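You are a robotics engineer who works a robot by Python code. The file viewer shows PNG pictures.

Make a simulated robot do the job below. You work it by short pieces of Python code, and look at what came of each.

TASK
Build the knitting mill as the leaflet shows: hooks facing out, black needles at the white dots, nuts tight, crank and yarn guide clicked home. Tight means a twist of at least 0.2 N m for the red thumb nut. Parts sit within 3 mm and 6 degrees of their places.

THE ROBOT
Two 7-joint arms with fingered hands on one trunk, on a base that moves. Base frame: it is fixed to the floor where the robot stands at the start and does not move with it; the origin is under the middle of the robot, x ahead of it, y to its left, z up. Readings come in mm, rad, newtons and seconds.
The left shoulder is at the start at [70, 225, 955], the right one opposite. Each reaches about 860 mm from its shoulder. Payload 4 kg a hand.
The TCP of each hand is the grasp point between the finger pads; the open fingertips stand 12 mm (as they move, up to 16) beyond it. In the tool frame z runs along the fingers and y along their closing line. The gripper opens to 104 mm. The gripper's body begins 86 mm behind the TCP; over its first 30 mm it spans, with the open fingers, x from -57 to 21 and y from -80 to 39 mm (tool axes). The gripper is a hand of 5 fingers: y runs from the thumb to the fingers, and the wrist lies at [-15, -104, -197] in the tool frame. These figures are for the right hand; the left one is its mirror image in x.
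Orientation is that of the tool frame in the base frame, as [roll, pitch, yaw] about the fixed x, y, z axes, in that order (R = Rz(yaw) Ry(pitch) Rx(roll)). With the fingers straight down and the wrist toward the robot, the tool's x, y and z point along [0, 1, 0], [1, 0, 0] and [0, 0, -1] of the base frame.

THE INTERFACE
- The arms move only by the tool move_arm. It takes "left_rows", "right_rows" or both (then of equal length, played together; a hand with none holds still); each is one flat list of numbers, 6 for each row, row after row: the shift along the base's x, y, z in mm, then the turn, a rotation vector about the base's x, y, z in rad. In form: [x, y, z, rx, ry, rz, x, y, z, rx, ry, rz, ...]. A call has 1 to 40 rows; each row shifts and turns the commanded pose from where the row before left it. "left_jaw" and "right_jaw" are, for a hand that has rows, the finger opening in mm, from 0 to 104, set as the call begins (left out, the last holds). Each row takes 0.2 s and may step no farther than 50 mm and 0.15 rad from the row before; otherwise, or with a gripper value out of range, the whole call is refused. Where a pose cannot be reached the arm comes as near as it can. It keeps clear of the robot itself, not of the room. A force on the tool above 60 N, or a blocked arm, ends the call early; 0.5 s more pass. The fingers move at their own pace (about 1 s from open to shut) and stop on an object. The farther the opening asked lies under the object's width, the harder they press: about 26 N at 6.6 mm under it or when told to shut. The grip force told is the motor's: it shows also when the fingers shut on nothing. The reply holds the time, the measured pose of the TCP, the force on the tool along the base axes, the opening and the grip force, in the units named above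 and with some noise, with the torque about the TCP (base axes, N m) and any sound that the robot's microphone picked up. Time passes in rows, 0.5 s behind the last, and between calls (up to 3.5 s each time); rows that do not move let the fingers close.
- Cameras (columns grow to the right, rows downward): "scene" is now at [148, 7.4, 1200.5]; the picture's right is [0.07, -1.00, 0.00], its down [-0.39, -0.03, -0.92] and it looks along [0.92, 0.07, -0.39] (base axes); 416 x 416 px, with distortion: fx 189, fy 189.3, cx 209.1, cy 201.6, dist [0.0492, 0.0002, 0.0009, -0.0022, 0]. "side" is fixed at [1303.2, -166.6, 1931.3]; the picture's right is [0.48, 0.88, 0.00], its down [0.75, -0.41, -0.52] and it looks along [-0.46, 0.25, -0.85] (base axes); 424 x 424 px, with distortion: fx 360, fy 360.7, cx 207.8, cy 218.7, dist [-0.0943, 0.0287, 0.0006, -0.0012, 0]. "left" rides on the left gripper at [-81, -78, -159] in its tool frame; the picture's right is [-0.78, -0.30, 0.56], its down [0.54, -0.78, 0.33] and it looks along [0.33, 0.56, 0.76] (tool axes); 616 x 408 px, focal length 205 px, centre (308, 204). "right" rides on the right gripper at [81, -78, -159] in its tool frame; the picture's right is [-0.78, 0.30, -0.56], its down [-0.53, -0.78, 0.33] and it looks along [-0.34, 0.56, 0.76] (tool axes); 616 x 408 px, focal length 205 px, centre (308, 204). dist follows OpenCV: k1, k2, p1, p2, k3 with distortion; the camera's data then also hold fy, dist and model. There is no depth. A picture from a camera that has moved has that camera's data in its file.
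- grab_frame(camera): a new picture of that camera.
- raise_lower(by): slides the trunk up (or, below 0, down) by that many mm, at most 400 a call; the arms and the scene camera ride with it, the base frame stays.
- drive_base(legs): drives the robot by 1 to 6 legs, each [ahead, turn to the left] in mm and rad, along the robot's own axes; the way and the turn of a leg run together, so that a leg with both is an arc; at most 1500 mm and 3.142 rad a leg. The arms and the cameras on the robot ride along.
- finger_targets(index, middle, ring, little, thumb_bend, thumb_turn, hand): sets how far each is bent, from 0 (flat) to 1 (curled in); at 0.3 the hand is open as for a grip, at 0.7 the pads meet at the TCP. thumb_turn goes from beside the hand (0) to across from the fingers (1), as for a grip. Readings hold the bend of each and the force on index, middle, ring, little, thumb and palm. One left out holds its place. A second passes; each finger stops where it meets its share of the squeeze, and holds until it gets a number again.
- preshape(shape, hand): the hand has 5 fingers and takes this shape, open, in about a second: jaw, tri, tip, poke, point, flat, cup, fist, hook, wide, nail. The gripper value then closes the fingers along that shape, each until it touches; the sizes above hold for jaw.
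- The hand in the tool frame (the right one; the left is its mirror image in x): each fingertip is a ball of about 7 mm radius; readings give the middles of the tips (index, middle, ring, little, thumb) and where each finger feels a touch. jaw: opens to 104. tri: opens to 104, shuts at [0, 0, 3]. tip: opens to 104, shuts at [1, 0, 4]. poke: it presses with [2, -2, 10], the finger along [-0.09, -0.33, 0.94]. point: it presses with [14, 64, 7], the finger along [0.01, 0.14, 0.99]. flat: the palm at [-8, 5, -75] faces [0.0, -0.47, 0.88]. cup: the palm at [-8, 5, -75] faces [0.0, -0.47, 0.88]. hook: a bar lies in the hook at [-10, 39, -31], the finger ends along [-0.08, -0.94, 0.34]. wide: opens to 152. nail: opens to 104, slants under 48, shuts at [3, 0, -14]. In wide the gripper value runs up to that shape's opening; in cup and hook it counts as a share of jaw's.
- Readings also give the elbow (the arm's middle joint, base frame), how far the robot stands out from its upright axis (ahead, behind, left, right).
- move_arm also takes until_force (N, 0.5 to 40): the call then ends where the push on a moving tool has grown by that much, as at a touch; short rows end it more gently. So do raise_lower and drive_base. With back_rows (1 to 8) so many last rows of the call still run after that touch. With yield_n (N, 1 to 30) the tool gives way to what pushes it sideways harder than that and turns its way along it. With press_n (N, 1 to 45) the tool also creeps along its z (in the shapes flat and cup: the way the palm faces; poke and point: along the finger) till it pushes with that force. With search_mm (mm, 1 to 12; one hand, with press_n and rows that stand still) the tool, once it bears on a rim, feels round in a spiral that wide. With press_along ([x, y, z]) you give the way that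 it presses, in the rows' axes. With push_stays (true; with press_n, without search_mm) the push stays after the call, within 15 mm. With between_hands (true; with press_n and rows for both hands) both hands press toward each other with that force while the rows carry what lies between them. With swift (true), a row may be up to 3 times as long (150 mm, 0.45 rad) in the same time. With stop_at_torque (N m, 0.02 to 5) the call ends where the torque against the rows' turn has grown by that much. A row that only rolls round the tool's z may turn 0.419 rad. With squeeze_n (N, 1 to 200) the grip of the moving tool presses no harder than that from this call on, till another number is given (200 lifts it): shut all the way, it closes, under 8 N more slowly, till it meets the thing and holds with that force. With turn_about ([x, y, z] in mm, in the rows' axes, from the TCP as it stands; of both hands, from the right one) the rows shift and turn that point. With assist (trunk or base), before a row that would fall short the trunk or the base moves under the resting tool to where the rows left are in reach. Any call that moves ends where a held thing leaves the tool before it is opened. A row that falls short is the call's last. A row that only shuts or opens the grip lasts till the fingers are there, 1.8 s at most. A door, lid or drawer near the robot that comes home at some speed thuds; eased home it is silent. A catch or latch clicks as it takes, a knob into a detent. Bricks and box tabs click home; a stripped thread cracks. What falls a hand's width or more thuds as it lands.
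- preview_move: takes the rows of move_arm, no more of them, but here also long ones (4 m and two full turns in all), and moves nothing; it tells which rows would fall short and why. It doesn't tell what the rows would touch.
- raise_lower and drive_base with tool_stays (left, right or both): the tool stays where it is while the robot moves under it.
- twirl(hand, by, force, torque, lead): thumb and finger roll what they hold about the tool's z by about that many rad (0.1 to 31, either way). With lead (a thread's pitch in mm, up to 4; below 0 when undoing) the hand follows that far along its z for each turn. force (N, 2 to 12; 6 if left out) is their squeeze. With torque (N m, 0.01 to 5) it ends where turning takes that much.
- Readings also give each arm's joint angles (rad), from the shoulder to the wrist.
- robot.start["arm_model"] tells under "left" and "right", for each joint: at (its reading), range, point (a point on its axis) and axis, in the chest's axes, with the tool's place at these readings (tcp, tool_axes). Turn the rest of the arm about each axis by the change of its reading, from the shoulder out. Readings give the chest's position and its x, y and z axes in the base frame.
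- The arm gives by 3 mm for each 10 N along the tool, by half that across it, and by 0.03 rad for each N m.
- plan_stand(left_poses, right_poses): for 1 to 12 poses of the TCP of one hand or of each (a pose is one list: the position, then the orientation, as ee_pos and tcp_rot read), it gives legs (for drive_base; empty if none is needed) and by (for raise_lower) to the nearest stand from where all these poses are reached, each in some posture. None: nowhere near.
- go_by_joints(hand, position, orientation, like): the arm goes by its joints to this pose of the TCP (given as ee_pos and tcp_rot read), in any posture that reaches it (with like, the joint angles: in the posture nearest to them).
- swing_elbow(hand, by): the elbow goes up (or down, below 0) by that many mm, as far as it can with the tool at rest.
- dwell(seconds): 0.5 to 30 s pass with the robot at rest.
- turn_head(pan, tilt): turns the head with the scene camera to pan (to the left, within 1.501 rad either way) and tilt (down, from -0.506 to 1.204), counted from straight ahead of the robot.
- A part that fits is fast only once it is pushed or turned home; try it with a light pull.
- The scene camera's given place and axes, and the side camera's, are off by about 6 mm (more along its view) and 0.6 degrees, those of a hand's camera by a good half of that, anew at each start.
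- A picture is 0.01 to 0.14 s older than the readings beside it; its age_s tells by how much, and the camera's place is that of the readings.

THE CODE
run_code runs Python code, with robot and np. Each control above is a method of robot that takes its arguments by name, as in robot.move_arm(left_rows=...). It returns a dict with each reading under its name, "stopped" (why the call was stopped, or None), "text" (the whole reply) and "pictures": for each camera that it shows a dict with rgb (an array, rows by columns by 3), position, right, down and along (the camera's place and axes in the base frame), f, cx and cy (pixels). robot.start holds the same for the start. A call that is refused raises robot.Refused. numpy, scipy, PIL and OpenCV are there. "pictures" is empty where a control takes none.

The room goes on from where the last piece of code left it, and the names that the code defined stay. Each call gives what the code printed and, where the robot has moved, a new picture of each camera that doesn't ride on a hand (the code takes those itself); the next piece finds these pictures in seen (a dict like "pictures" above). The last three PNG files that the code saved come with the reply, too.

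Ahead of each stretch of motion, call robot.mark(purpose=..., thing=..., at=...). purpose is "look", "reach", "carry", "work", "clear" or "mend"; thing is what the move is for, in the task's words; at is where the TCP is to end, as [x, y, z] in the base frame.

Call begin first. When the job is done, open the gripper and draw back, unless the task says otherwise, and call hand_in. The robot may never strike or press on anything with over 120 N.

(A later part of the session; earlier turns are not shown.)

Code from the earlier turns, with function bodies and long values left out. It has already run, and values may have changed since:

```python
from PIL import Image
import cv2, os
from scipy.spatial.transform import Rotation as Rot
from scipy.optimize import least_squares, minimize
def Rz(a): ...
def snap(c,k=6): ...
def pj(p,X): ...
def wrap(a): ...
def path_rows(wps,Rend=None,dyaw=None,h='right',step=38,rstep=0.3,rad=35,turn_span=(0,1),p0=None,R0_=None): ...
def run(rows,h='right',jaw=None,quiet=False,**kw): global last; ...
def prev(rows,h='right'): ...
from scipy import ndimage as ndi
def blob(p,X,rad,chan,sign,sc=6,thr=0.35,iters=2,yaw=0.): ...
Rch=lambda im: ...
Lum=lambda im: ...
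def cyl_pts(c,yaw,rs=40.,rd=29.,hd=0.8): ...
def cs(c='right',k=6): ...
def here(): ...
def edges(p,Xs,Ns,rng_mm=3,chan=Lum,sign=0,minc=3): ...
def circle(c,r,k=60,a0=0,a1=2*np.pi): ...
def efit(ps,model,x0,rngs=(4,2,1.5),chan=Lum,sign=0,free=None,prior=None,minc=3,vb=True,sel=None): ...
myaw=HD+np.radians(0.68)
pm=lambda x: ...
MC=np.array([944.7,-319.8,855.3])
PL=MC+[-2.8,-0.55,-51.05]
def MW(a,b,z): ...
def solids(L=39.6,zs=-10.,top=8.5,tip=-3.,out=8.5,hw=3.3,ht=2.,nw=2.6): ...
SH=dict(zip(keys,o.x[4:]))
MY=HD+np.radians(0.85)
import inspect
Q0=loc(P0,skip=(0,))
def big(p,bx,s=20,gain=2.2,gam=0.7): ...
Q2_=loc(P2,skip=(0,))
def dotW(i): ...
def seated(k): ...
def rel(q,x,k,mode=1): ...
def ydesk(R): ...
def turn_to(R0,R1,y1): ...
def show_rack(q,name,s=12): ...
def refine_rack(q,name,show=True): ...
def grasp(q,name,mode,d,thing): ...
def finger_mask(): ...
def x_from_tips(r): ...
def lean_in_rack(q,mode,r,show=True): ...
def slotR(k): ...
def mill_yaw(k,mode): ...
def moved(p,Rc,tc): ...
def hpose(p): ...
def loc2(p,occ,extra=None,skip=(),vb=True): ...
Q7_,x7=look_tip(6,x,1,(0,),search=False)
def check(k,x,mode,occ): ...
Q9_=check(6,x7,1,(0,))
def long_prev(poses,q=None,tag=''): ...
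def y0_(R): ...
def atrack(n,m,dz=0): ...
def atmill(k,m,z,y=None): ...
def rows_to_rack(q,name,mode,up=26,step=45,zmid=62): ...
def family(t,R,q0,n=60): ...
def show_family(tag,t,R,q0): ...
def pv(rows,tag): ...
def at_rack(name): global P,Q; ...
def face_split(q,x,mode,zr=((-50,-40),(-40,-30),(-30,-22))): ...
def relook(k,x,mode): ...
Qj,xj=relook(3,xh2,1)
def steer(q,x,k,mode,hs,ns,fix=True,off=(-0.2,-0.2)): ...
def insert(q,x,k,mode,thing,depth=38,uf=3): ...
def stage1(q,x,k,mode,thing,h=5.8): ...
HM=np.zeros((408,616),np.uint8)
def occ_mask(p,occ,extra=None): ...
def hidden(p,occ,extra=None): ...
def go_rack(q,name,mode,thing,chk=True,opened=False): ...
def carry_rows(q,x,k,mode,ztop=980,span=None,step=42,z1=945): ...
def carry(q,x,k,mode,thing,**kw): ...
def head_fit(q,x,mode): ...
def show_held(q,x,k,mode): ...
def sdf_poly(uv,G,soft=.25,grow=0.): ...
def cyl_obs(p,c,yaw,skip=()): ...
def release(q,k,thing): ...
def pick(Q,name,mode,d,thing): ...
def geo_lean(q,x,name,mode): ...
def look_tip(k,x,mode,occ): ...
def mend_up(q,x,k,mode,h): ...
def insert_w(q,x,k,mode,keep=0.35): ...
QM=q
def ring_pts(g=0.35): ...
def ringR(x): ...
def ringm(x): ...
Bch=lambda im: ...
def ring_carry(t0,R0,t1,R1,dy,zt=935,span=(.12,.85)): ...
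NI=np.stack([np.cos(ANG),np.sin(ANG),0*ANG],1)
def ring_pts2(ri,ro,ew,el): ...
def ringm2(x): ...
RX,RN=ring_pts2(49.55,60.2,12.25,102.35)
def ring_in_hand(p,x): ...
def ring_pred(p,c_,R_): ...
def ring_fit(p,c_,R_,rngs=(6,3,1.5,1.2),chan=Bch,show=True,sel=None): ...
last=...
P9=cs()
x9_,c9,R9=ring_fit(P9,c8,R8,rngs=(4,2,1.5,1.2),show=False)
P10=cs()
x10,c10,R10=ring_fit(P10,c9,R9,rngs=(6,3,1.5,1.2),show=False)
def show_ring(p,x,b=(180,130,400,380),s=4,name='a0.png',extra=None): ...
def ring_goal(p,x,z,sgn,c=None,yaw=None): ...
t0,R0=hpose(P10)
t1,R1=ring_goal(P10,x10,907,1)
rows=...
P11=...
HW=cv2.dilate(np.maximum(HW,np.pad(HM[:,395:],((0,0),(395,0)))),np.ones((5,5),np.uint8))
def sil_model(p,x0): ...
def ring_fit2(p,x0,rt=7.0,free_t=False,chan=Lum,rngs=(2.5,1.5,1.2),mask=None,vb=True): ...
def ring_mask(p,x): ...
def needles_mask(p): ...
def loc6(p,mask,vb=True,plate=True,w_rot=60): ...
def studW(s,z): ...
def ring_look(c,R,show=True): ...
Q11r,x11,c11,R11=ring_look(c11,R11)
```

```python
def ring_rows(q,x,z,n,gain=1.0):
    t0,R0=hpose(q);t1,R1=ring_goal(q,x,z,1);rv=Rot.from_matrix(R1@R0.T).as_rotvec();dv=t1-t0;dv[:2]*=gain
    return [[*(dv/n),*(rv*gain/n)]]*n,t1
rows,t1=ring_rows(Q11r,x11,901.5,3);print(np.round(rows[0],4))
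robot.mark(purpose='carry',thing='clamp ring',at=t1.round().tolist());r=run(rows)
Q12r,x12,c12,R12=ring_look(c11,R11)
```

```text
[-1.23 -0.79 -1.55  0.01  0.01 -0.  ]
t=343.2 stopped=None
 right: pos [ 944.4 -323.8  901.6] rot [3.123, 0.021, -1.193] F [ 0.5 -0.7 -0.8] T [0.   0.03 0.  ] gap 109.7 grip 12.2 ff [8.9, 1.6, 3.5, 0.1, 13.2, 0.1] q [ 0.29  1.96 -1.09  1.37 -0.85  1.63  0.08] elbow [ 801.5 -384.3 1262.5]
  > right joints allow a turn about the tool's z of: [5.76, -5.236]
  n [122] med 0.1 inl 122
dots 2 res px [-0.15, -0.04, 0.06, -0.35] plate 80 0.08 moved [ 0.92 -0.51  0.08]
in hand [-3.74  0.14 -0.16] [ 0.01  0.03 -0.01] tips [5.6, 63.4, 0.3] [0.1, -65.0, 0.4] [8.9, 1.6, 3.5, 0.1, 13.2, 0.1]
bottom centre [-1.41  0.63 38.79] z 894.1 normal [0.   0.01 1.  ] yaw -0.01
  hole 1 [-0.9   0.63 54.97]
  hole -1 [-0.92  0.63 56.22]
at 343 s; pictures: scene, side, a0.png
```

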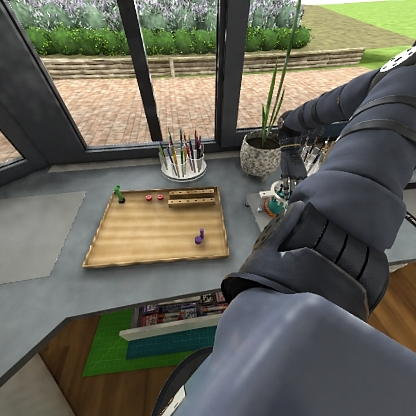

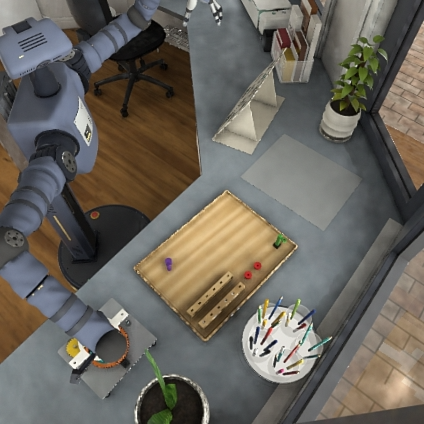

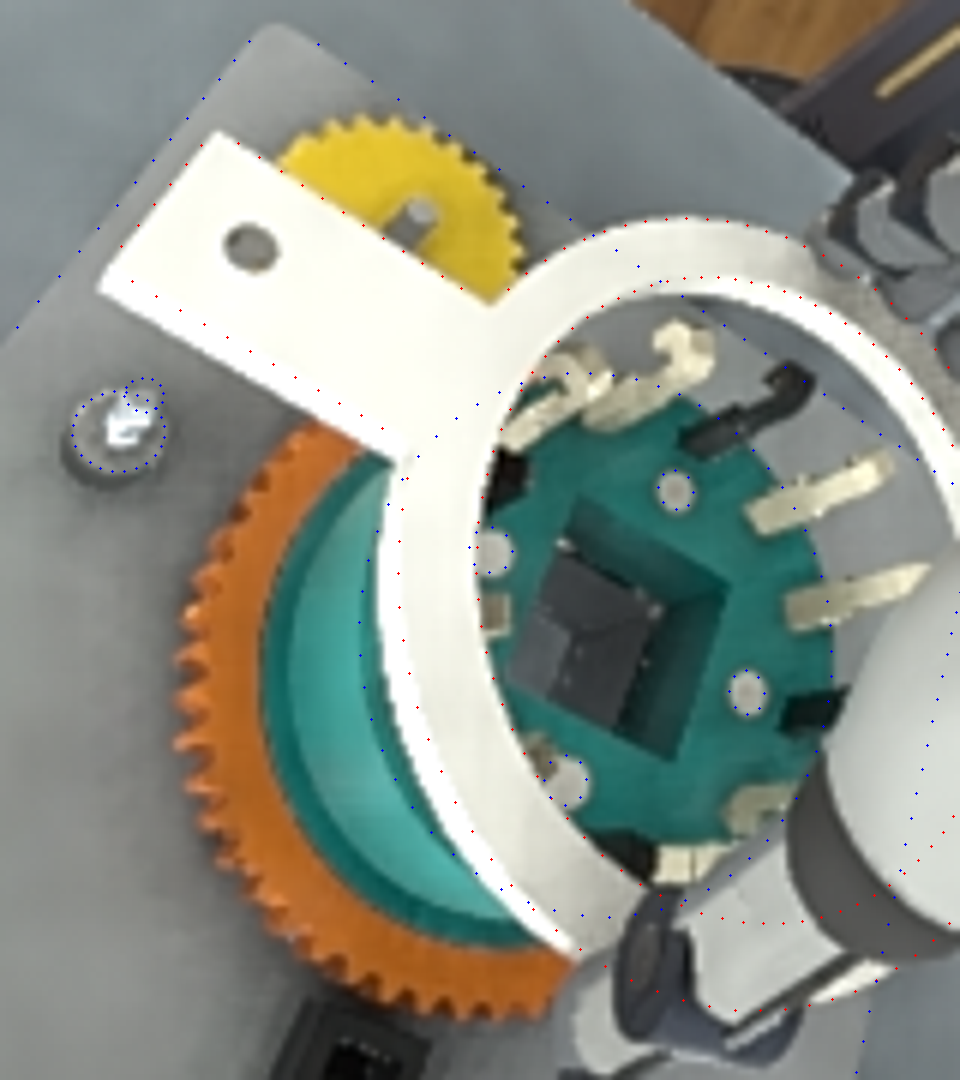

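```python
dv=Rz(myaw)@np.array([1.0,-0.55,0])
rows=[[dv[0]*.6,dv[1]*.6,-1,0,0,0],[dv[0]*.4,dv[1]*.4,-2,0,0,0]]+[[0,0,-3.2,0,0,0]]*4+[[0,0,-4.9,0,0,0]]*4
robot.mark(purpose='carry',thing='clamp ring',at=(hpose(Q12r)[0]+[0,0,-35]).round().tolist());r=run(rows,until_force=3)
Q13r,x13,c13,R13=ring_look(c12,R12)
```

```text
t=345.6 stopped=None
 right: pos [ 945.1 -323.9  864.8] rot [3.121, 0.017, -1.194] F [-0.8  0.2 -0.4] T [ 0.03 -0.02 -0.01] gap 109.7 grip 12.1 ff [8.4, 1.2, 3.8, 0.1, 12.9, 0.0] q [ 0.27  1.88 -1.11  1.33 -0.87  1.57  0.08] elbow [ 812.7 -377.9 1240.5]
  > right joints allow a turn about the tool's z of: [5.585, -5.236]
  n [109] med 0.1 inl 93
dots 1 res px [-0.01, -0.74] plate 80 0.07 moved [ 0.16  1.22 -0.03]
in hand [-3.52 -0.27 -0.5 ] [0.02 0.04 0.  ] tips [5.6, 63.4, 0.3] [0.2, -65.3, -1.5] [8.4, 1.2, 3.8, 0.1, 12.9, 0.0]
bottom centre [ 0.66 -0.92  2.23] z 857.5 normal [-0.    0.03  1.  ] yaw -0.34
  hole 1 [ 1.7  -0.96 16.6 ]
  hole -1 [ 0.63 -0.89 21.46]
at 346 s; pictures: scene, side, a0.png
```

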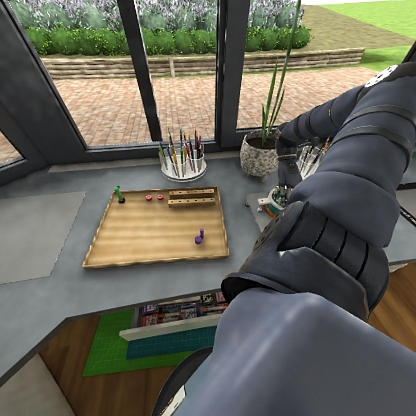

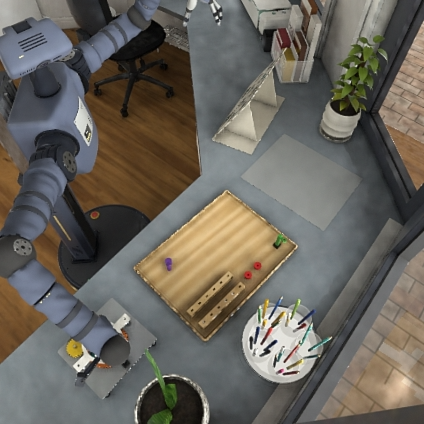

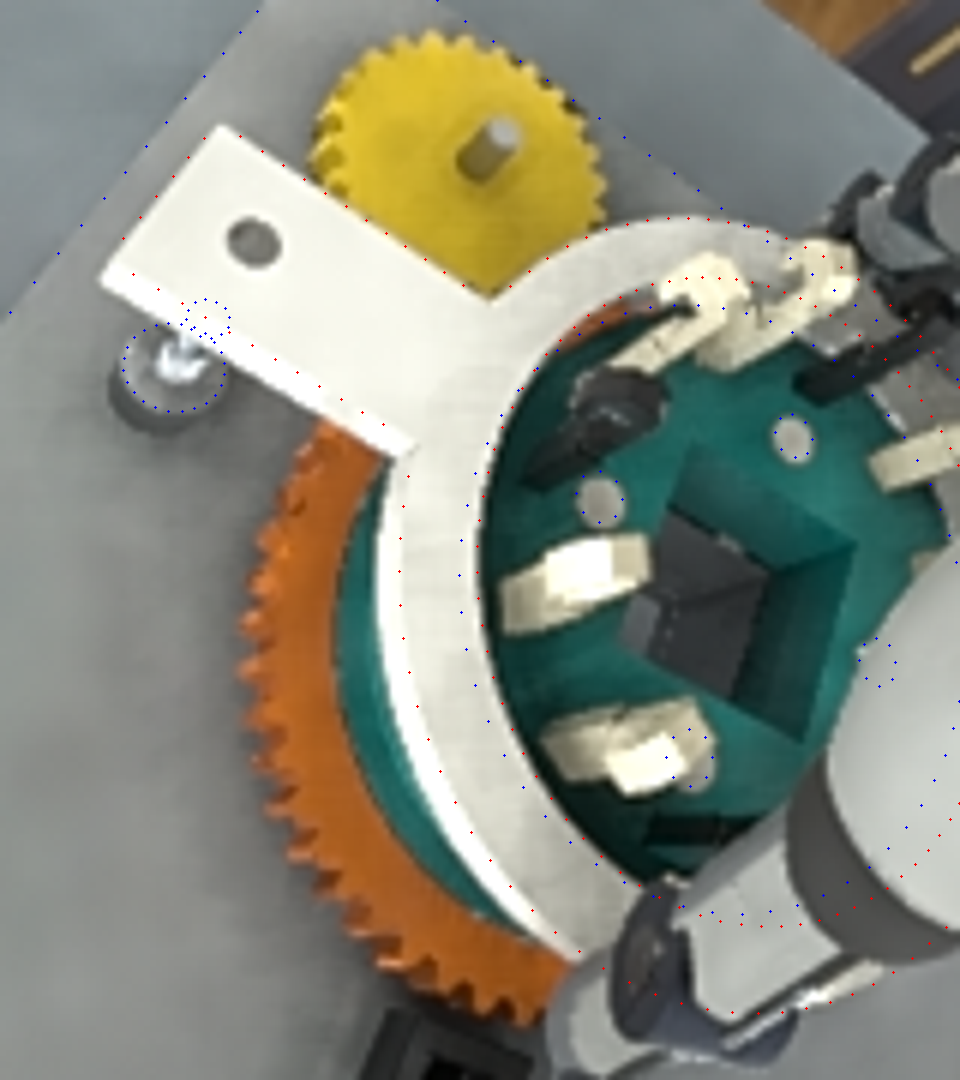

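```python
def stud_model(p,z0=804.3,z1=816.):
    def m(x):
        d=p['position']-[x[0],x[1],0];az=np.arctan2(d[1],d[0])
        A=circle([x[0],x[1],z0],x[2],16,az-1.45,az+1.55);B=circle([x[0],x[1],z1],x[2],16,az+np.pi-1.45,az+np.pi+1.55)
        return np.vstack([A[0],B[0]]),np.vstack([A[1],B[1]])
    return m
pics={'Q0':Q0,'Q2':Q2_,'Q7':Q7_,'Q9':Q9_,'Qj':Qj,'QM':QM,'11':Q11r,'12':Q12r,'13':Q13r}
tiles=[]
for s in (1,-1):
  for nm,q in pics.items():
    c=studW(s,810);u=pj(q,c)[0]
    if not(20<u[0]<596 and 20<u[1]<388) or HM[int(u[1]),int(u[0])]: continue
    b=(int(u[0])-15,int(u[1])-17,int(u[0])+19,int(u[1])+13);im=big(q,b,9,gain=1.6,gam=.9)
    for X in (circle(studW(s,804.3),7.5,30)[0],circle(studW(s,816),7.5,30)[0],circle(studW(s,838.5),3,14)[0]):
        for a,v in (pj(q,X)-b[:2]+.5)*9-.5: cv2.circle(im,(int(round(a)),int(round(v))),1,(255,0,0),-1)
    cv2.putText(im,f'{nm} {s}',(3,14),0,.5,(0,0,255),1);tiles.append(im)
while len(tiles)%5: tiles.append(tiles[0]*0)
Image.fromarray(np.vstack([np.hstack(tiles[i:i+5]) for i in range(0,len(tiles),5)])).save('a0.png')
```

```text
at 346 s; pictures: a0.png
```

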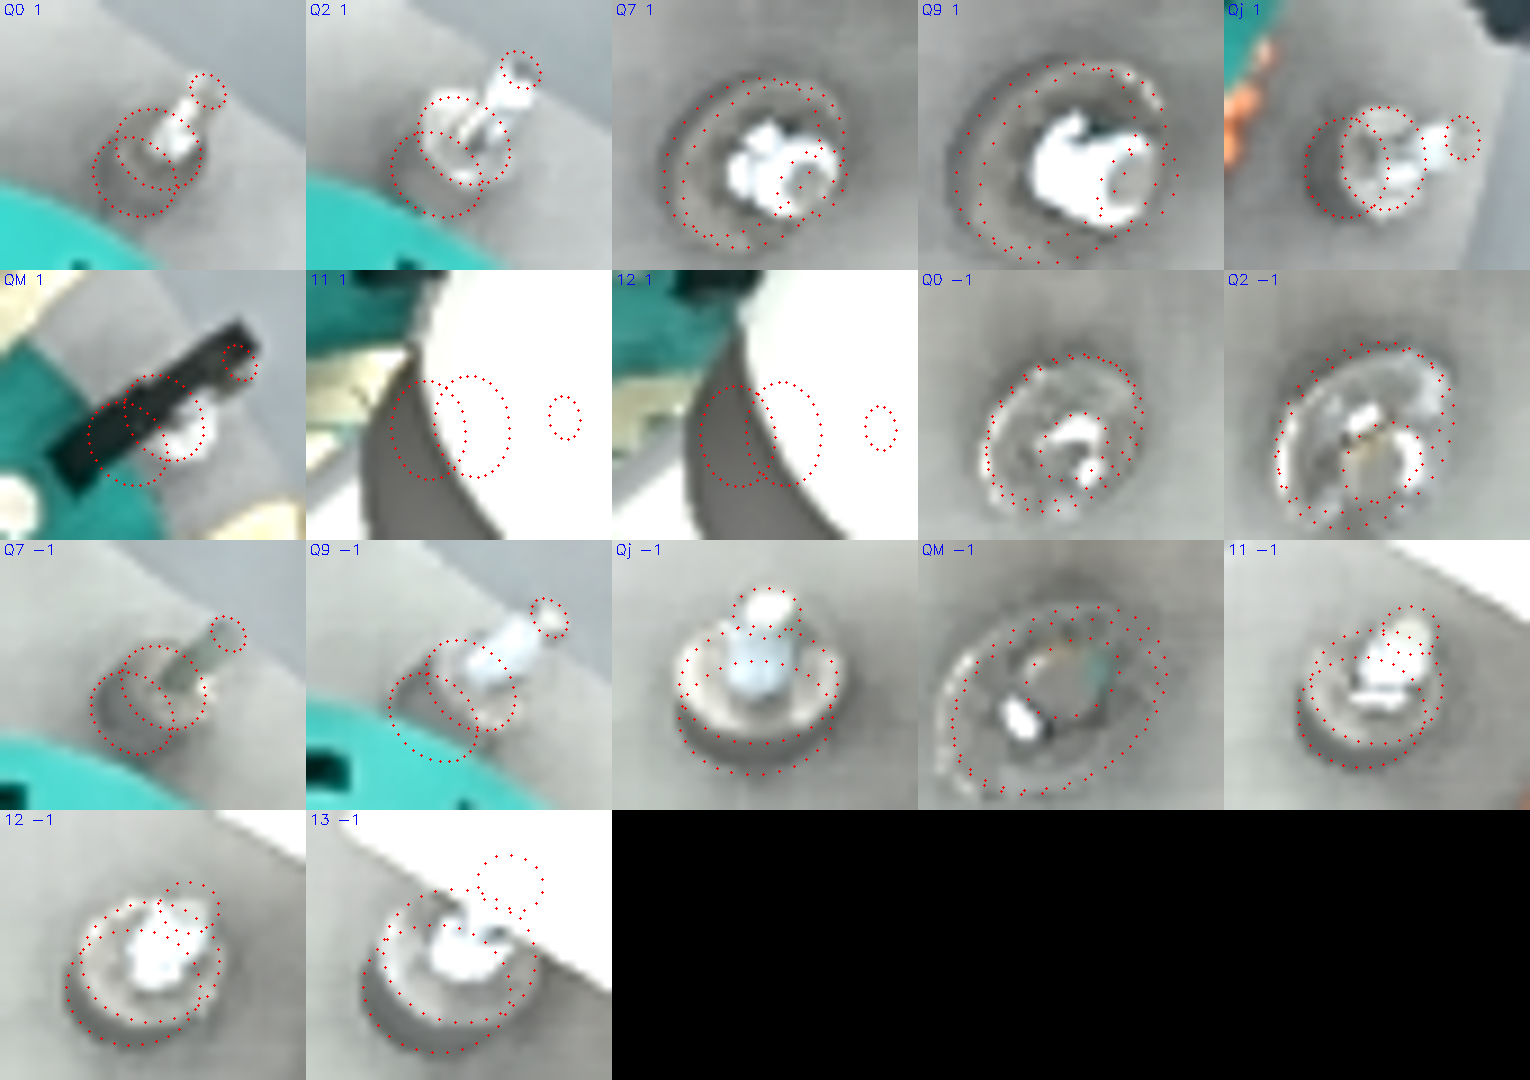

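```python
import inspect
p=cs(k=10)
x0=ring_pred(p,c13,R13)
nm=cv2.dilate(needles_mask(loc6(p,(HW|ring_mask(p,x0)|needles_mask(p)))),np.ones((5,5),np.uint8))
x=ring_fit2(p,x0,rt=7.6,rngs=(3,1.5,1.2),mask=(HW|nm))
c2,R2=ring_in_hand(p,x)
q=loc6(p,(HW|ring_mask(p,x)|needles_mask(p)));xx=ring_pred(q,c2,R2);Rr_=ringR(xx);Rm=Rz(myaw)
print(c13,c2,Rot.from_matrix(R2@np.diag([-1,1,-1])).as_rotvec().round(3),Rot.from_matrix(R13@np.diag([-1,1,-1])).as_rotvec().round(3))
cb=xx[:3]-7.4*Rr_[:,2];print('bottom centre',((cb-MC)@Rm).round(2),'z',cb[2].round(1),'normal',(Rr_[:,2]@Rm).round(3),'yaw',np.degrees(wrap(xx[3]-myaw-np.pi/2)).round(2))
for s in (1,-1): h=cb+s*90*Rr_[:,0];print('  hole',s,((h-studW(s,838.5))@Rm).round(2))
ex=np.vstack([circle(studW(-1,816),7.5,24)[0],circle(studW(-1,838.5),3,12)[0],circle(MC,48.5,60)[0]]+[circle(dotW(i),4,8)[0] for i in range(4)]+[pm([*PL,myaw,103.3,115.6])[0]])
show_ring(q,xx,b=(180,150,340,330),s=6,extra=ex)
Image.fromarray(big(p,(180,150,340,330),6,gain=1.1,gam=.9)).save('a1.png')
Image.fromarray(big(p,(0,0,616,408),2,gain=1.1,gam=.9)).save('a2.png')
print(last['right_fingertips'],last['right_finger forces'])
Q14,x14,c14,R14=q,xx,c2,R2
```

```text
dots 1 res px [-0.01, -0.74] plate 80 0.07 moved [ 0.18  1.22 -0.04]
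  n [94] med 0.1 inl 92
dots 1 res px [-0.01, -0.74] plate 80 0.07 moved [ 0.18  1.22 -0.04]
[-3.52 -0.27 -0.5 ] [-3.59 -0.16 -0.37] [0.01 0.04 0.  ] [0.02 0.04 0.  ]
bottom centre [ 0.51 -0.84  2.11] z 857.4 normal [0.   0.03 1.  ] yaw -0.33
  hole 1 [ 1.53 -0.87 16.62]
  hole -1 [ 0.49 -0.81 21.2 ]
[[5.6, 63.4, 0.3], [-11.2, 64.4, 0.6], [-26.6, 59.3, 0.2], [-42.2, 54.0, -17.3], [0.2, -65.3, -1.5]] [8.4, 1.2, 3.8, 0.1, 12.9, 0.0]
at 346 s; pictures: a0.png, a1.png, a2.png
```

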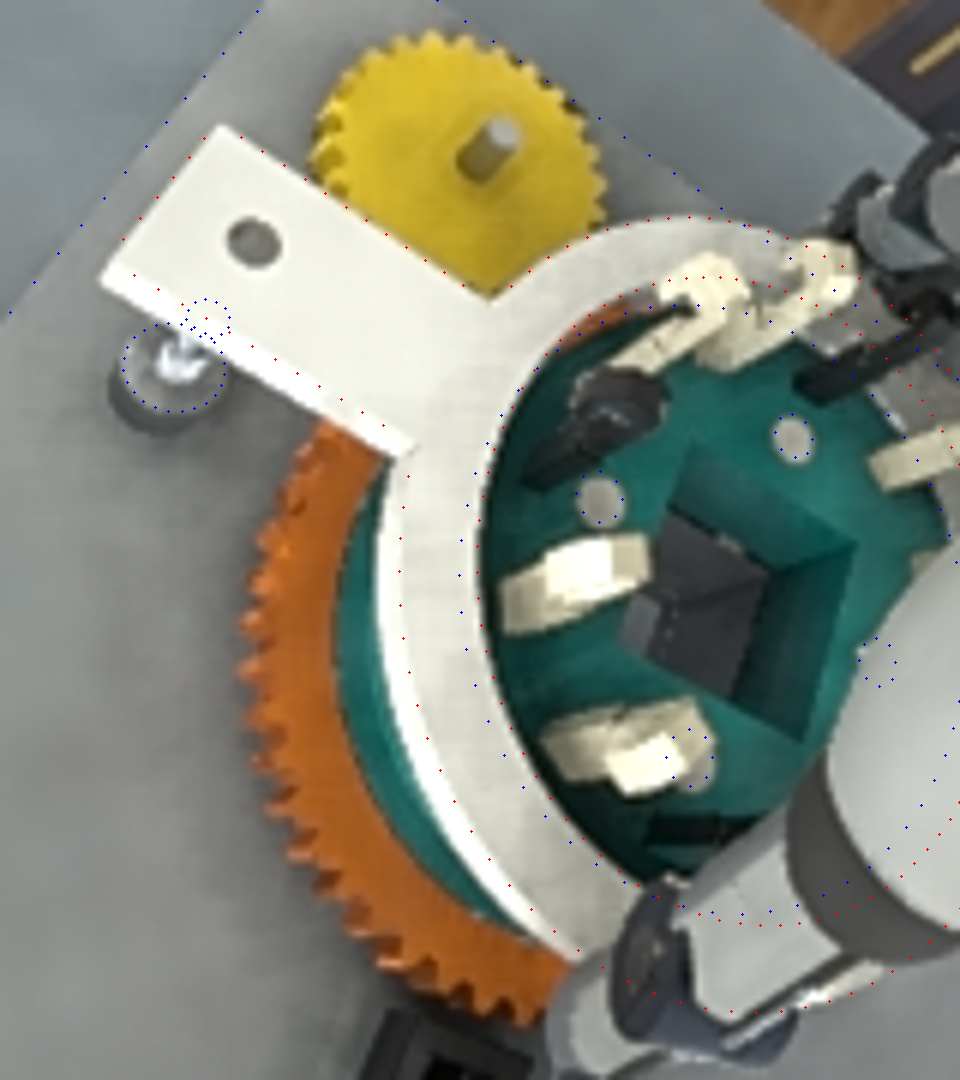

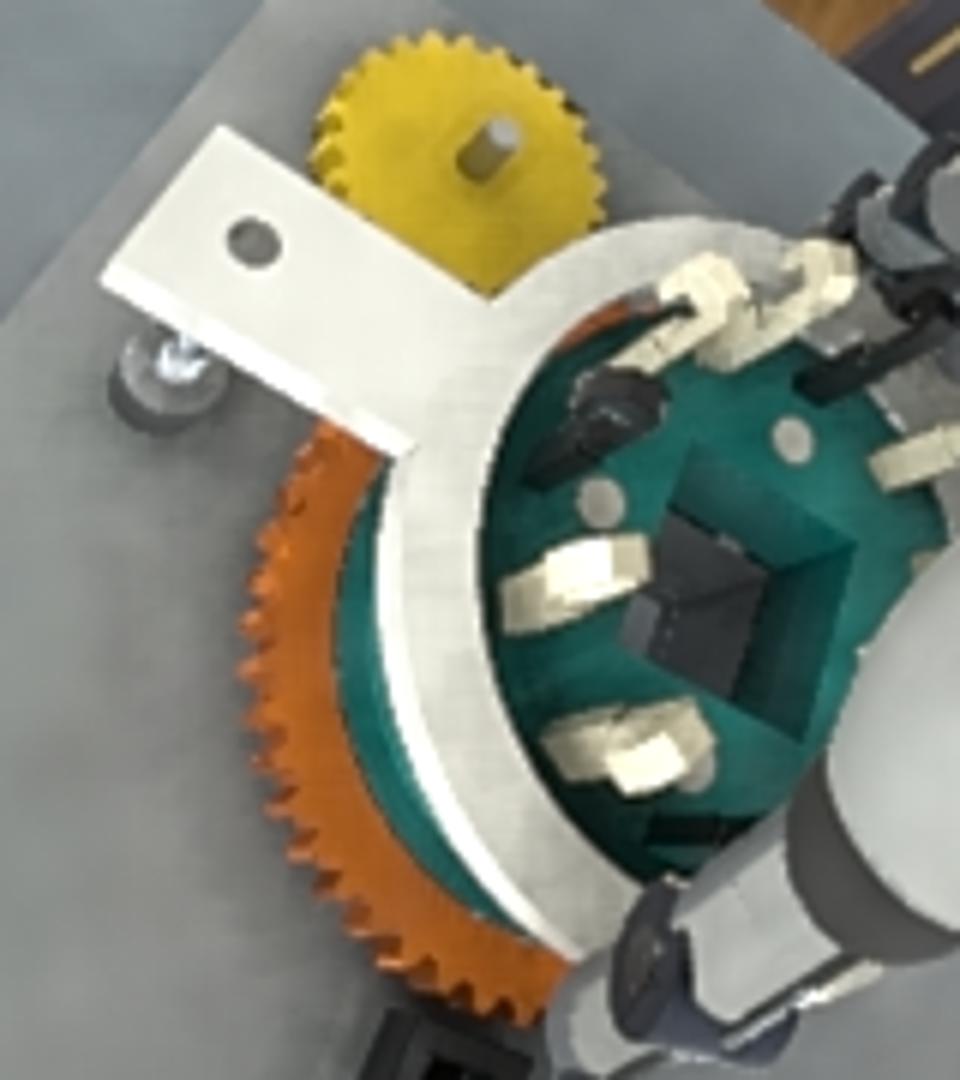

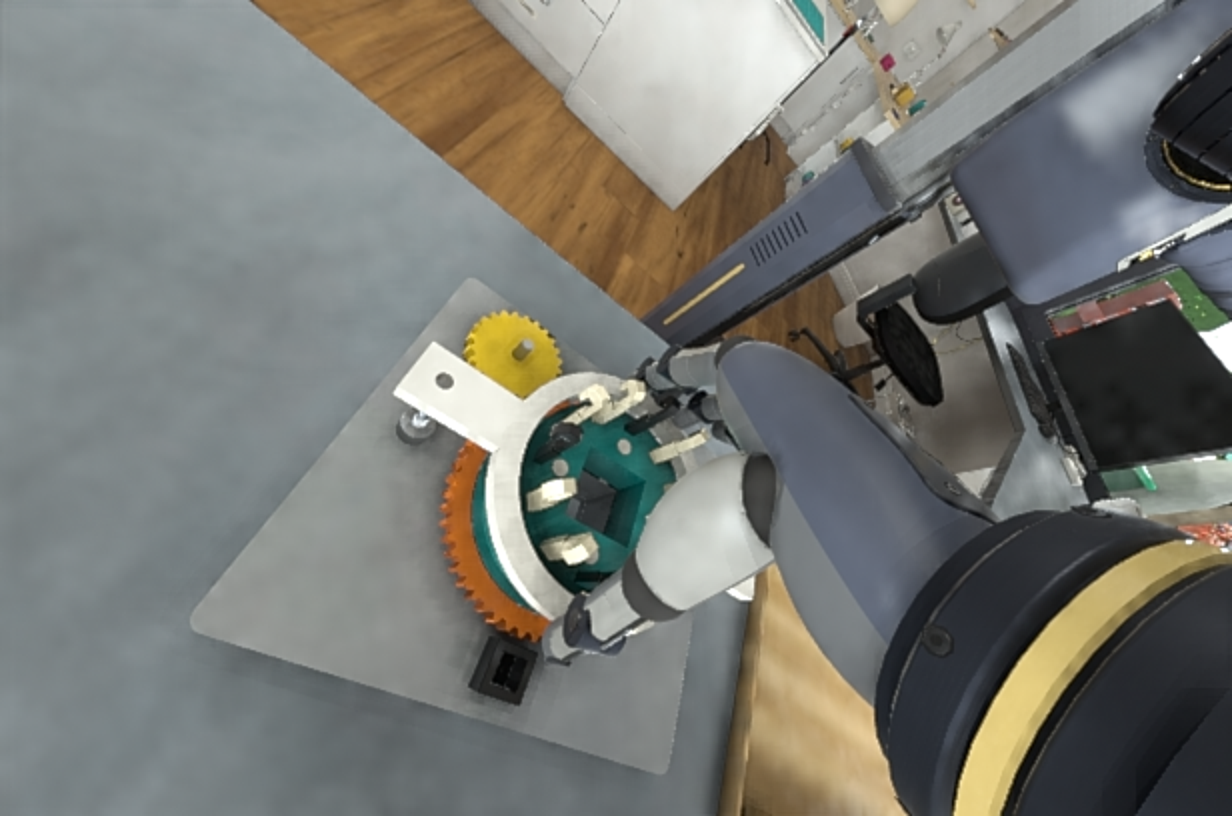

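```python
rows1,t1=ring_rows(Q14,x14,x14[2]-0.4,1)
print(np.round(rows1,3),t1)
rows=rows1+[[0,0,0,0,0,0]]+[[0,0,-1.4,0,0,0]]*3
robot.mark(purpose='carry',thing='clamp ring',at=[float(t1[0]),float(t1[1]),float(t1[2]-4.2)])
r=run(rows,until_force=3)
print(r['right_finger forces'])
def ring_look2(c,R,show=True):
    p=cs(k=10);x0=ring_pred(p,c,R)
    nm=cv2.dilate(needles_mask(loc6(p,(HW|ring_mask(p,x0)|needles_mask(p)),vb=False)),np.ones((5,5),np.uint8))
    x=ring_fit2(p,x0,rt=7.6,rngs=(3,1.5,1.2),mask=(HW|nm));c2,R2=ring_in_hand(p,x)
    q=loc6(p,(HW|ring_mask(p,x)|needles_mask(p)));xx=ring_pred(q,c2,R2);Rr_=ringR(xx);Rm=Rz(myaw)
    print('in hand',c2.round(2),Rot.from_matrix(R2@np.diag([-1,1,-1])).as_rotvec().round(3))
    cb=xx[:3]-7.4*Rr_[:,2];print('bottom centre',((cb-MC)@Rm).round(2),'z',cb[2].round(1),'normal',(Rr_[:,2]@Rm).round(3),'yaw',np.degrees(wrap(xx[3]-myaw-np.pi/2)).round(2))
    for s in (1,-1): h=cb+s*90*Rr_[:,0];print('  hole',s,((h-studW(s,838.5))@Rm).round(2))
    if show:
        ex=np.vstack([circle(studW(-1,816),7.5,24)[0],circle(studW(-1,838.5),3,12)[0],circle(MC,48.5,60)[0]]+[circle(dotW(i),4,8)[0] for i in range(4)]+[pm([*PL,myaw,103.3,115.6])[0]])
        show_ring(q,xx,b=(180,150,380,350),s=5,extra=ex)
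    return q,xx,c2,R2
Q15,x15,c15,R15=ring_look2(c14,R14)
```

```text
[[-1.    0.31 -0.49  0.03  0.01  0.01]] [ 945.6  -323.29  863.89]
t=347.4 stopped=stopped in row 5 (right hand): the force on the tool changed by as much as was asked; the commanded pose now lies on the row's line, as far along as the tool got
 right: pos [ 944.6 -323.2  862.2] rot [3.13, 0.044, -1.193] F [2.  1.  1.1] T [0.04 0.01 0.02] gap 108.2 grip 12.3 ff [8.2, 0.6, 0.5, 0.0, 11.8, 0.0] q [ 0.28  1.89 -1.13  1.33 -0.85  1.56  0.05] elbow [ 809.9 -378.2 1242. ]
  > right joints allow a turn about the tool's z of: [5.585, -5.236]
  > stopped in row 5 (right hand): the force on the tool changed by as much as was asked; the commanded pose now lies on the row's line, as far along as the tool got
[8.2, 0.6, 0.5, 0.0, 11.8, 0.0]
  n [75] med 0.13 inl 61
dots 1 res px [-0.02, -0.06] plate 82 0.08 moved [ 0.13  0.2  -1.07]
in hand [-1.94  0.52 -1.44] [ 0.08 -0.02 -0.01]
bottom centre [ 1.01 -0.95  0.95] z 856.2 normal [-0.07 -0.07  1.  ] yaw 0.34
  hole 1 [ 0.79 -1.15 23.6 ]
  hole -1 [ 2.23 -0.76 11.89]
at 348 s; pictures: scene, side, a0.png
```

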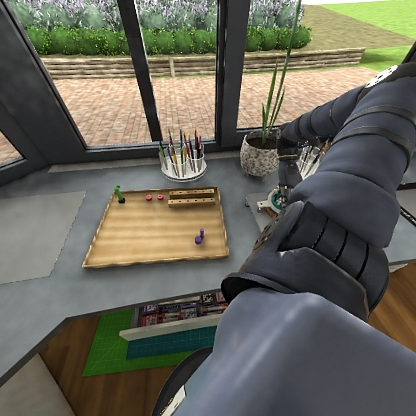

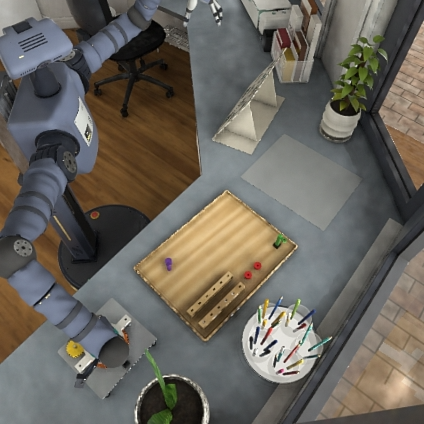

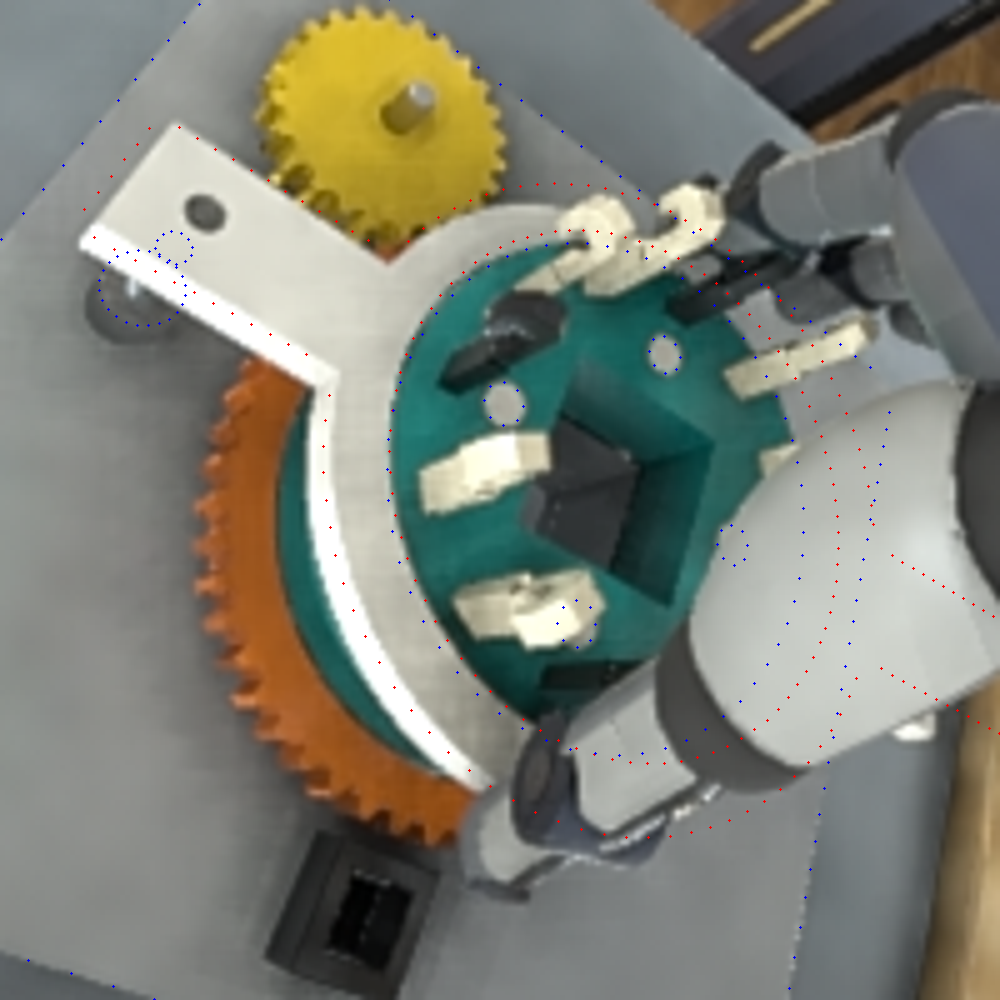

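```python
p=cs(k=10)
q=loc6(p,(HW|ring_mask(p,x15)|needles_mask(p)))
nm=cv2.dilate(needles_mask(q),np.ones((5,5),np.uint8))
Rm=Rz(myaw)
def rep(xx):
    Rr_=ringR(xx);cb=xx[:3]-7.4*Rr_[:,2];print('bottom centre',((cb-MC)@Rm).round(2),'z',cb[2].round(1),'normal',(Rr_[:,2]@Rm).round(3),'yaw',np.degrees(wrap(xx[3]-myaw-np.pi/2)).round(2),[((cb+s*90*Rr_[:,0]-studW(s,838.5))@Rm).round(2) for s in (1,-1)])
res=[]
for dz in (-2,-5,-8):
  for tx in (-0.08,0,0.08):
    x0=np.array([*MW(-0.3,0,862+dz),myaw+np.pi/2,tx,0.0])
    x=ring_fit2(q,x0,rt=7.6,rngs=(5,3,1.5,1.2),mask=(HW|nm),vb=True);rep(x);res.append(x)
Image.fromarray(big(p,(180,150,380,350),5,gain=1.1,gam=.9)).save('a1.png')
print(last['right_fingertips'])
Q15=q
```

```text
dots 1 res px [-0.02, -0.14] plate 82 0.09 moved [ 0.15  0.19 -1.09]
  n [87] med 0.13 inl 85
bottom centre [ -0.21   0.15 -12.55] z 842.7 normal [-0.13  0.06  0.99] yaw 0.63 [array([-0.34, -0.  , -0.97]), array([0.92, 0.31, 9.46])]
  n [87] med 0.12 inl 86
bottom centre [ -0.22   0.16 -12.58] z 842.7 normal [-0.14  0.06  0.99] yaw 0.6 [array([-0.32,  0.01, -0.94]), array([0.88, 0.31, 9.38])]
  n [87] med 0.11 inl 86
bottom centre [ -0.17   0.21 -12.28] z 843.0 normal [-0.13  0.05  0.99] yaw 0.54 [array([-0.2 ,  0.08, -0.28]), array([0.86, 0.34, 9.32])]
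  n [87] med 0.13 inl 85
bottom centre [ -0.21   0.15 -12.55] z 842.7 normal [-0.13  0.06  0.99] yaw 0.63 [array([-0.34, -0.  , -0.96]), array([0.92, 0.31, 9.46])]
  n [87] med 0.12 inl 86
bottom centre [ -0.22   0.14 -12.62] z 842.7 normal [-0.13  0.06  0.99] yaw 0.65 [array([-0.37, -0.02, -1.15]), array([0.94, 0.3 , 9.5 ])]
  n [87] med 0.11 inl 86
bottom centre [ -0.17   0.21 -12.28] z 843.0 normal [-0.13  0.05  0.99] yaw 0.54 [array([-0.2 ,  0.08, -0.28]), array([0.86, 0.34, 9.32])]
  n [87] med 0.13 inl 85
bottom centre [ -0.21   0.15 -12.55] z 842.7 normal [-0.13  0.06  0.99] yaw 0.63 [array([-0.34, -0.  , -0.97]), array([0.92, 0.31, 9.46])]
  n [87] med 0.12 inl 86
bottom centre [ -0.22   0.14 -12.62] z 842.7 normal [-0.13  0.06  0.99] yaw 0.65 [array([-0.37, -0.02, -1.15]), array([0.94, 0.3 , 9.5 ])]
  n [87] med 0.11 inl 86
bottom centre [ -0.17   0.21 -12.28] z 843.0 normal [-0.13  0.05  0.99] yaw 0.54 [array([-0.2 ,  0.08, -0.28]), array([0.86, 0.34, 9.32])]
[[5.3, 63.5, 1.6], [-12.5, 62.7, 0.6], [-26.3, 53.7, 1.4], [-42.2, 54.0, -17.3], [-1.2, -65.0, 0.1]]
at 348 s; pictures: a1.png
```

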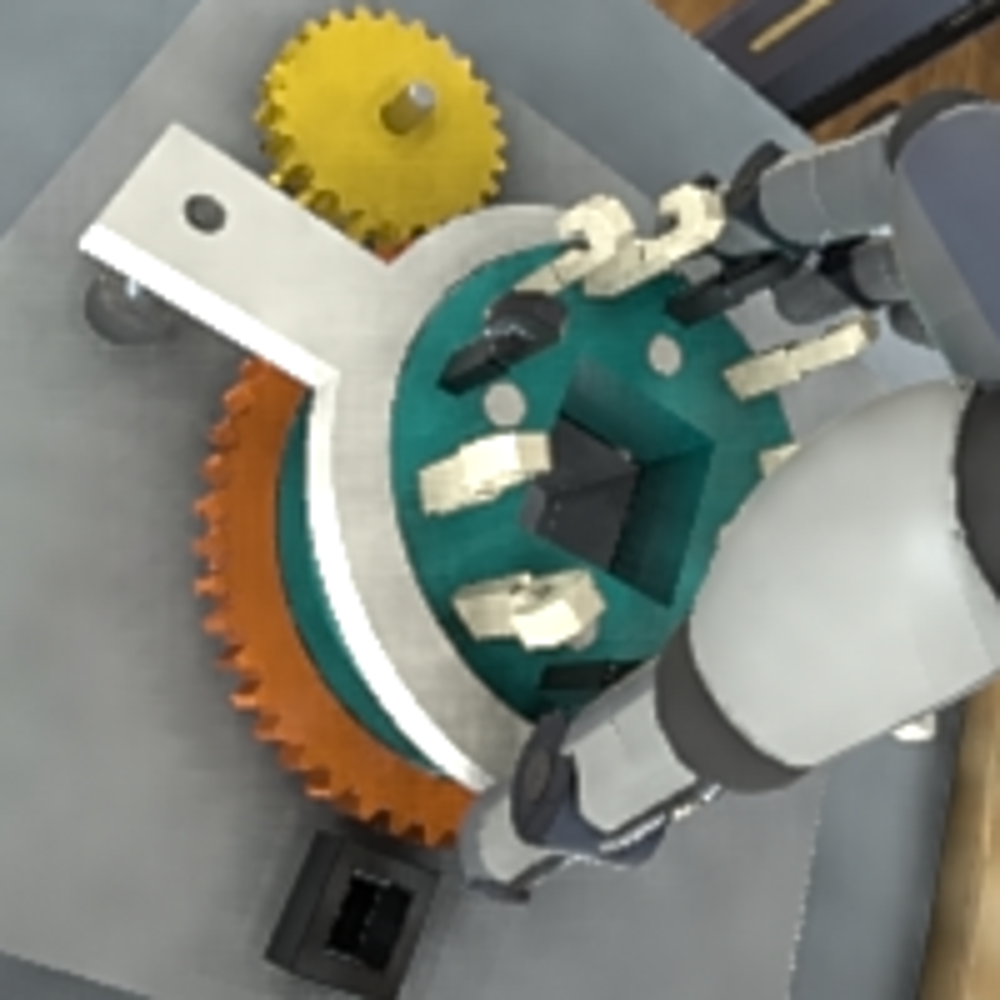

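```python
print(last.get('right_touch'))
t,Rt=here()
robot.mark(purpose='clear',thing='clamp ring',at=[float(v) for v in t])
r=run([[0,0,0,0,0,0]],jaw=135)
print(r['text'][-600:])
p=cs(k=10)
Image.fromarray(big(p,(180,150,380,350),5,gain=1.1,gam=.9)).save('a1.png')
P16=p
```

```text
[[4.9, 58.0, 2.1], [-9.5, 59.0, 4.7], [-25.0, 53.5, 7.4], None, [-1.4, -59.0, 0.5]]
t=349.0 stopped=None
 right: pos [ 945.  -324.6  862.6] rot [3.126, 0.045, -1.192] F [-0.7  0.1 -0.3] T [-0.04  0.01 -0.02] gap 133.1 grip 0.1 ff [0.1, 0.1, 0.0, 0.0, 0.0, 0.0] q [ 0.28  1.88 -1.13  1.33 -0.85  1.56  0.05] elbow [ 809.9 -378.2 1242. ]
  > left_mean force: [0.15, 0.16, -0.05]
  > right_mean force: [0.56, 0.24, -0.04]
  > right joints allow a turn about the tool's z of: [5.585, -5.236]
0, 0.0, 0.0, 0.0]
right_fingertips: [[6.4, 74.5, -7.2], [-10.8, 74.8, -6.5], [-27.0, 75.5, -10.3], [-43.6, 70.7, -31.4], [0.7, -74.4, -7.2]]
right_joint angles: [0.283, 1.883, -1.133, 1.326, -0.853, 1.562, 0.051]
right_elbow: [809.9, -378.2, 1242.0]
right joints allow a turn about the tool's z of: [5.585, -5.236]
trunk travel left (down, up): [-652.0, 288.0]
robot x, y, heading: [292.2, -215.8, 1.167]
stands out: [609.0, 270.0, 535.0, 780.0]
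chest position: [290.1, -216.3, 1157.3]
chest axes: [[0.3932, 0.9195, 0.0], [-0.9195, 0.3932, 0.0001], [0.0001, 0.0, 1.0]]
head pan, tilt: [-0.948, 0.801]
at 349 s; pictures: scene, side, a1.png
```

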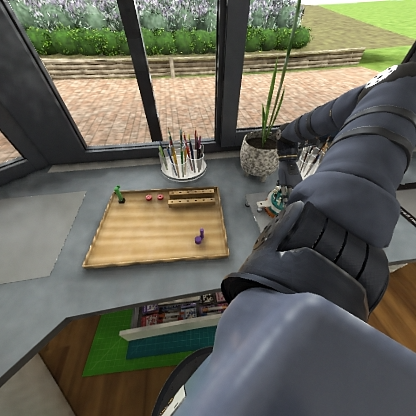

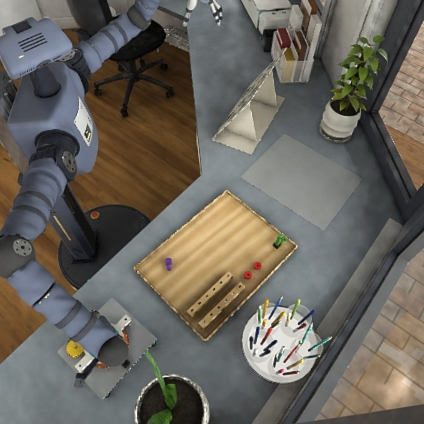

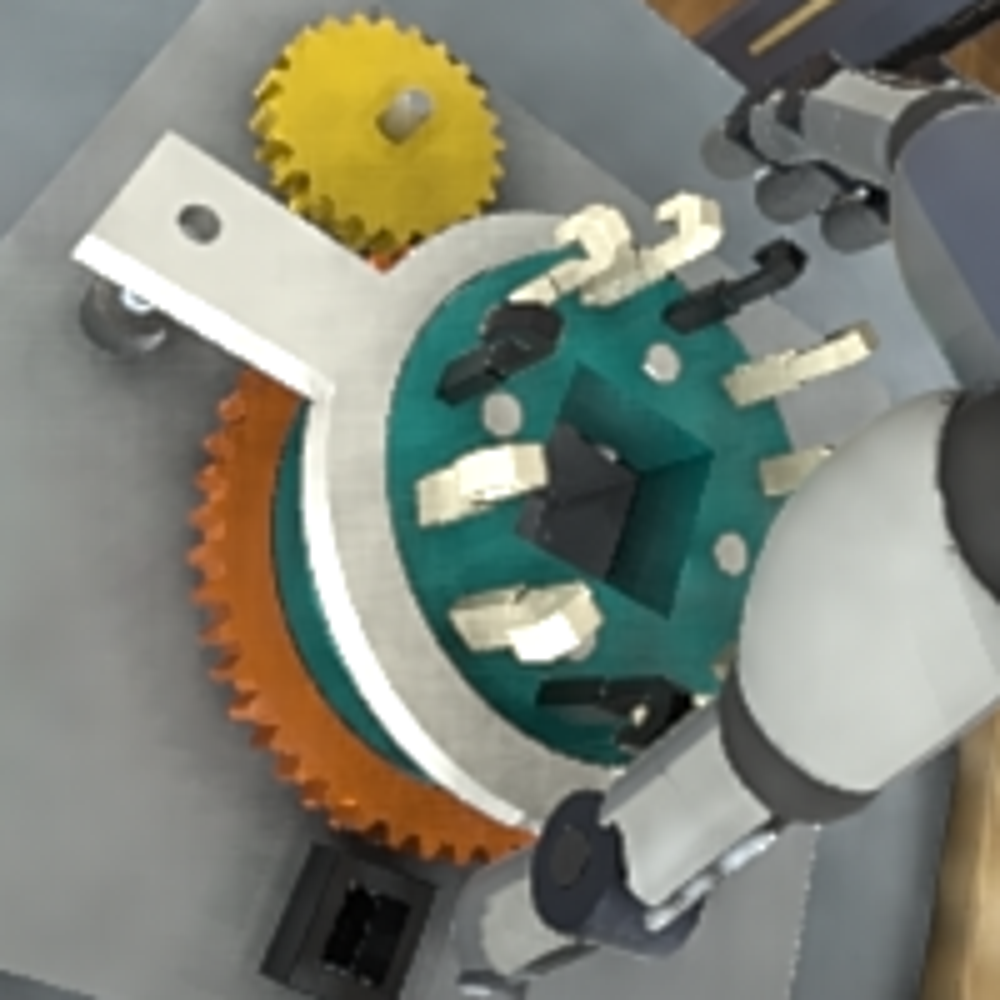

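```python
HW2=HW.copy()
poly=(np.array([[440,1000],[450,880],[525,835],[560,780],[600,780],[715,690],[740,560],[790,470],[880,395],[1000,380],[1000,1000]])/5+[180,150]).astype(np.int32)
cv2.fillPoly(HW2,[poly],1)
poly=(np.array([[695,150],[740,80],[840,45],[1000,60],[1000,400],[930,380],[880,260],[820,255],[750,215]])/5+[180,150]).astype(np.int32)
cv2.fillPoly(HW2,[poly],1)
# free what the closed hand hid
HW3=np.zeros_like(HW)
for pl in ([[440,1000],[450,880],[525,835],[560,780],[600,780],[715,690],[740,560],[790,470],[880,395],[1000,380],[1000,1000]],[[695,150],[740,80],[840,45],[1000,60],[1000,400],[930,380],[880,260],[820,255],[750,215]]):
    cv2.fillPoly(HW3,[(np.array(pl)/5+[180,150]).astype(np.int32)],1)
HW3[:,378:]=1;HW3=cv2.dilate(HW3,np.ones((3,3),np.uint8))
x0=res[1]
q=loc6(P16,(HW3|ring_mask(P16,x0)|needles_mask(P16)))
q=loc6(q,(HW3|ring_mask(q,x0)|needles_mask(q)))
nm=cv2.dilate(needles_mask(q),np.ones((5,5),np.uint8))
x=ring_fit2(q,x0,rt=7.6,rngs=(4,3,1.5,1.2),mask=(HW3|nm),vb=True);rep(x)
ex=np.vstack([circle(studW(-1,816),7.5,24)[0],circle(studW(-1,838.5),3,12)[0],circle(MC,48.5,60)[0]]+[circle(dotW(i),4,8)[0] for i in range(4)]+[pm([*PL,myaw,103.3,115.6])[0]])
show_ring(q,x,b=(180,150,380,350),s=5,extra=ex)
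Q16,x16=q,x
sd=snap('side',8)
u=pj(sd,MC)[0];print(u)
b=(int(u[0])-55,int(u[1])-50,int(u[0])+55,int(u[1])+50)
Image.fromarray(big(sd,b,9,gain=1.1,gam=.9)).save('a1.png')
sc=snap('scene',8)
u=pj(sc,MC)[0];print(u)
b=(int(u[0])-40,int(u[1])-35,int(u[0])+30,int(u[1])+35)
Image.fromarray(big(sc,b,13,gain=1.1,gam=.9)).save('a2.png')
```

```text
dots 0 res px [] plate 80 0.08 moved [ 1.22  0.63 -0.09]
dots 1 res px [-0.0, -0.08] plate 79 0.07 moved [-0.91 -0.28  0.57]
  n [96] med 0.13 inl 94
bottom centre [ -0.04   0.44 -10.84] z 844.5 normal [-0.14  0.04  0.99] yaw 0.1 [array([0.54, 0.38, 2.62]), array([0.39, 0.51, 9.3 ])]
[103.86 340.5 ]
[284.49 200.17]
at 349 s; pictures: a0.png, a1.png, a2.png
```

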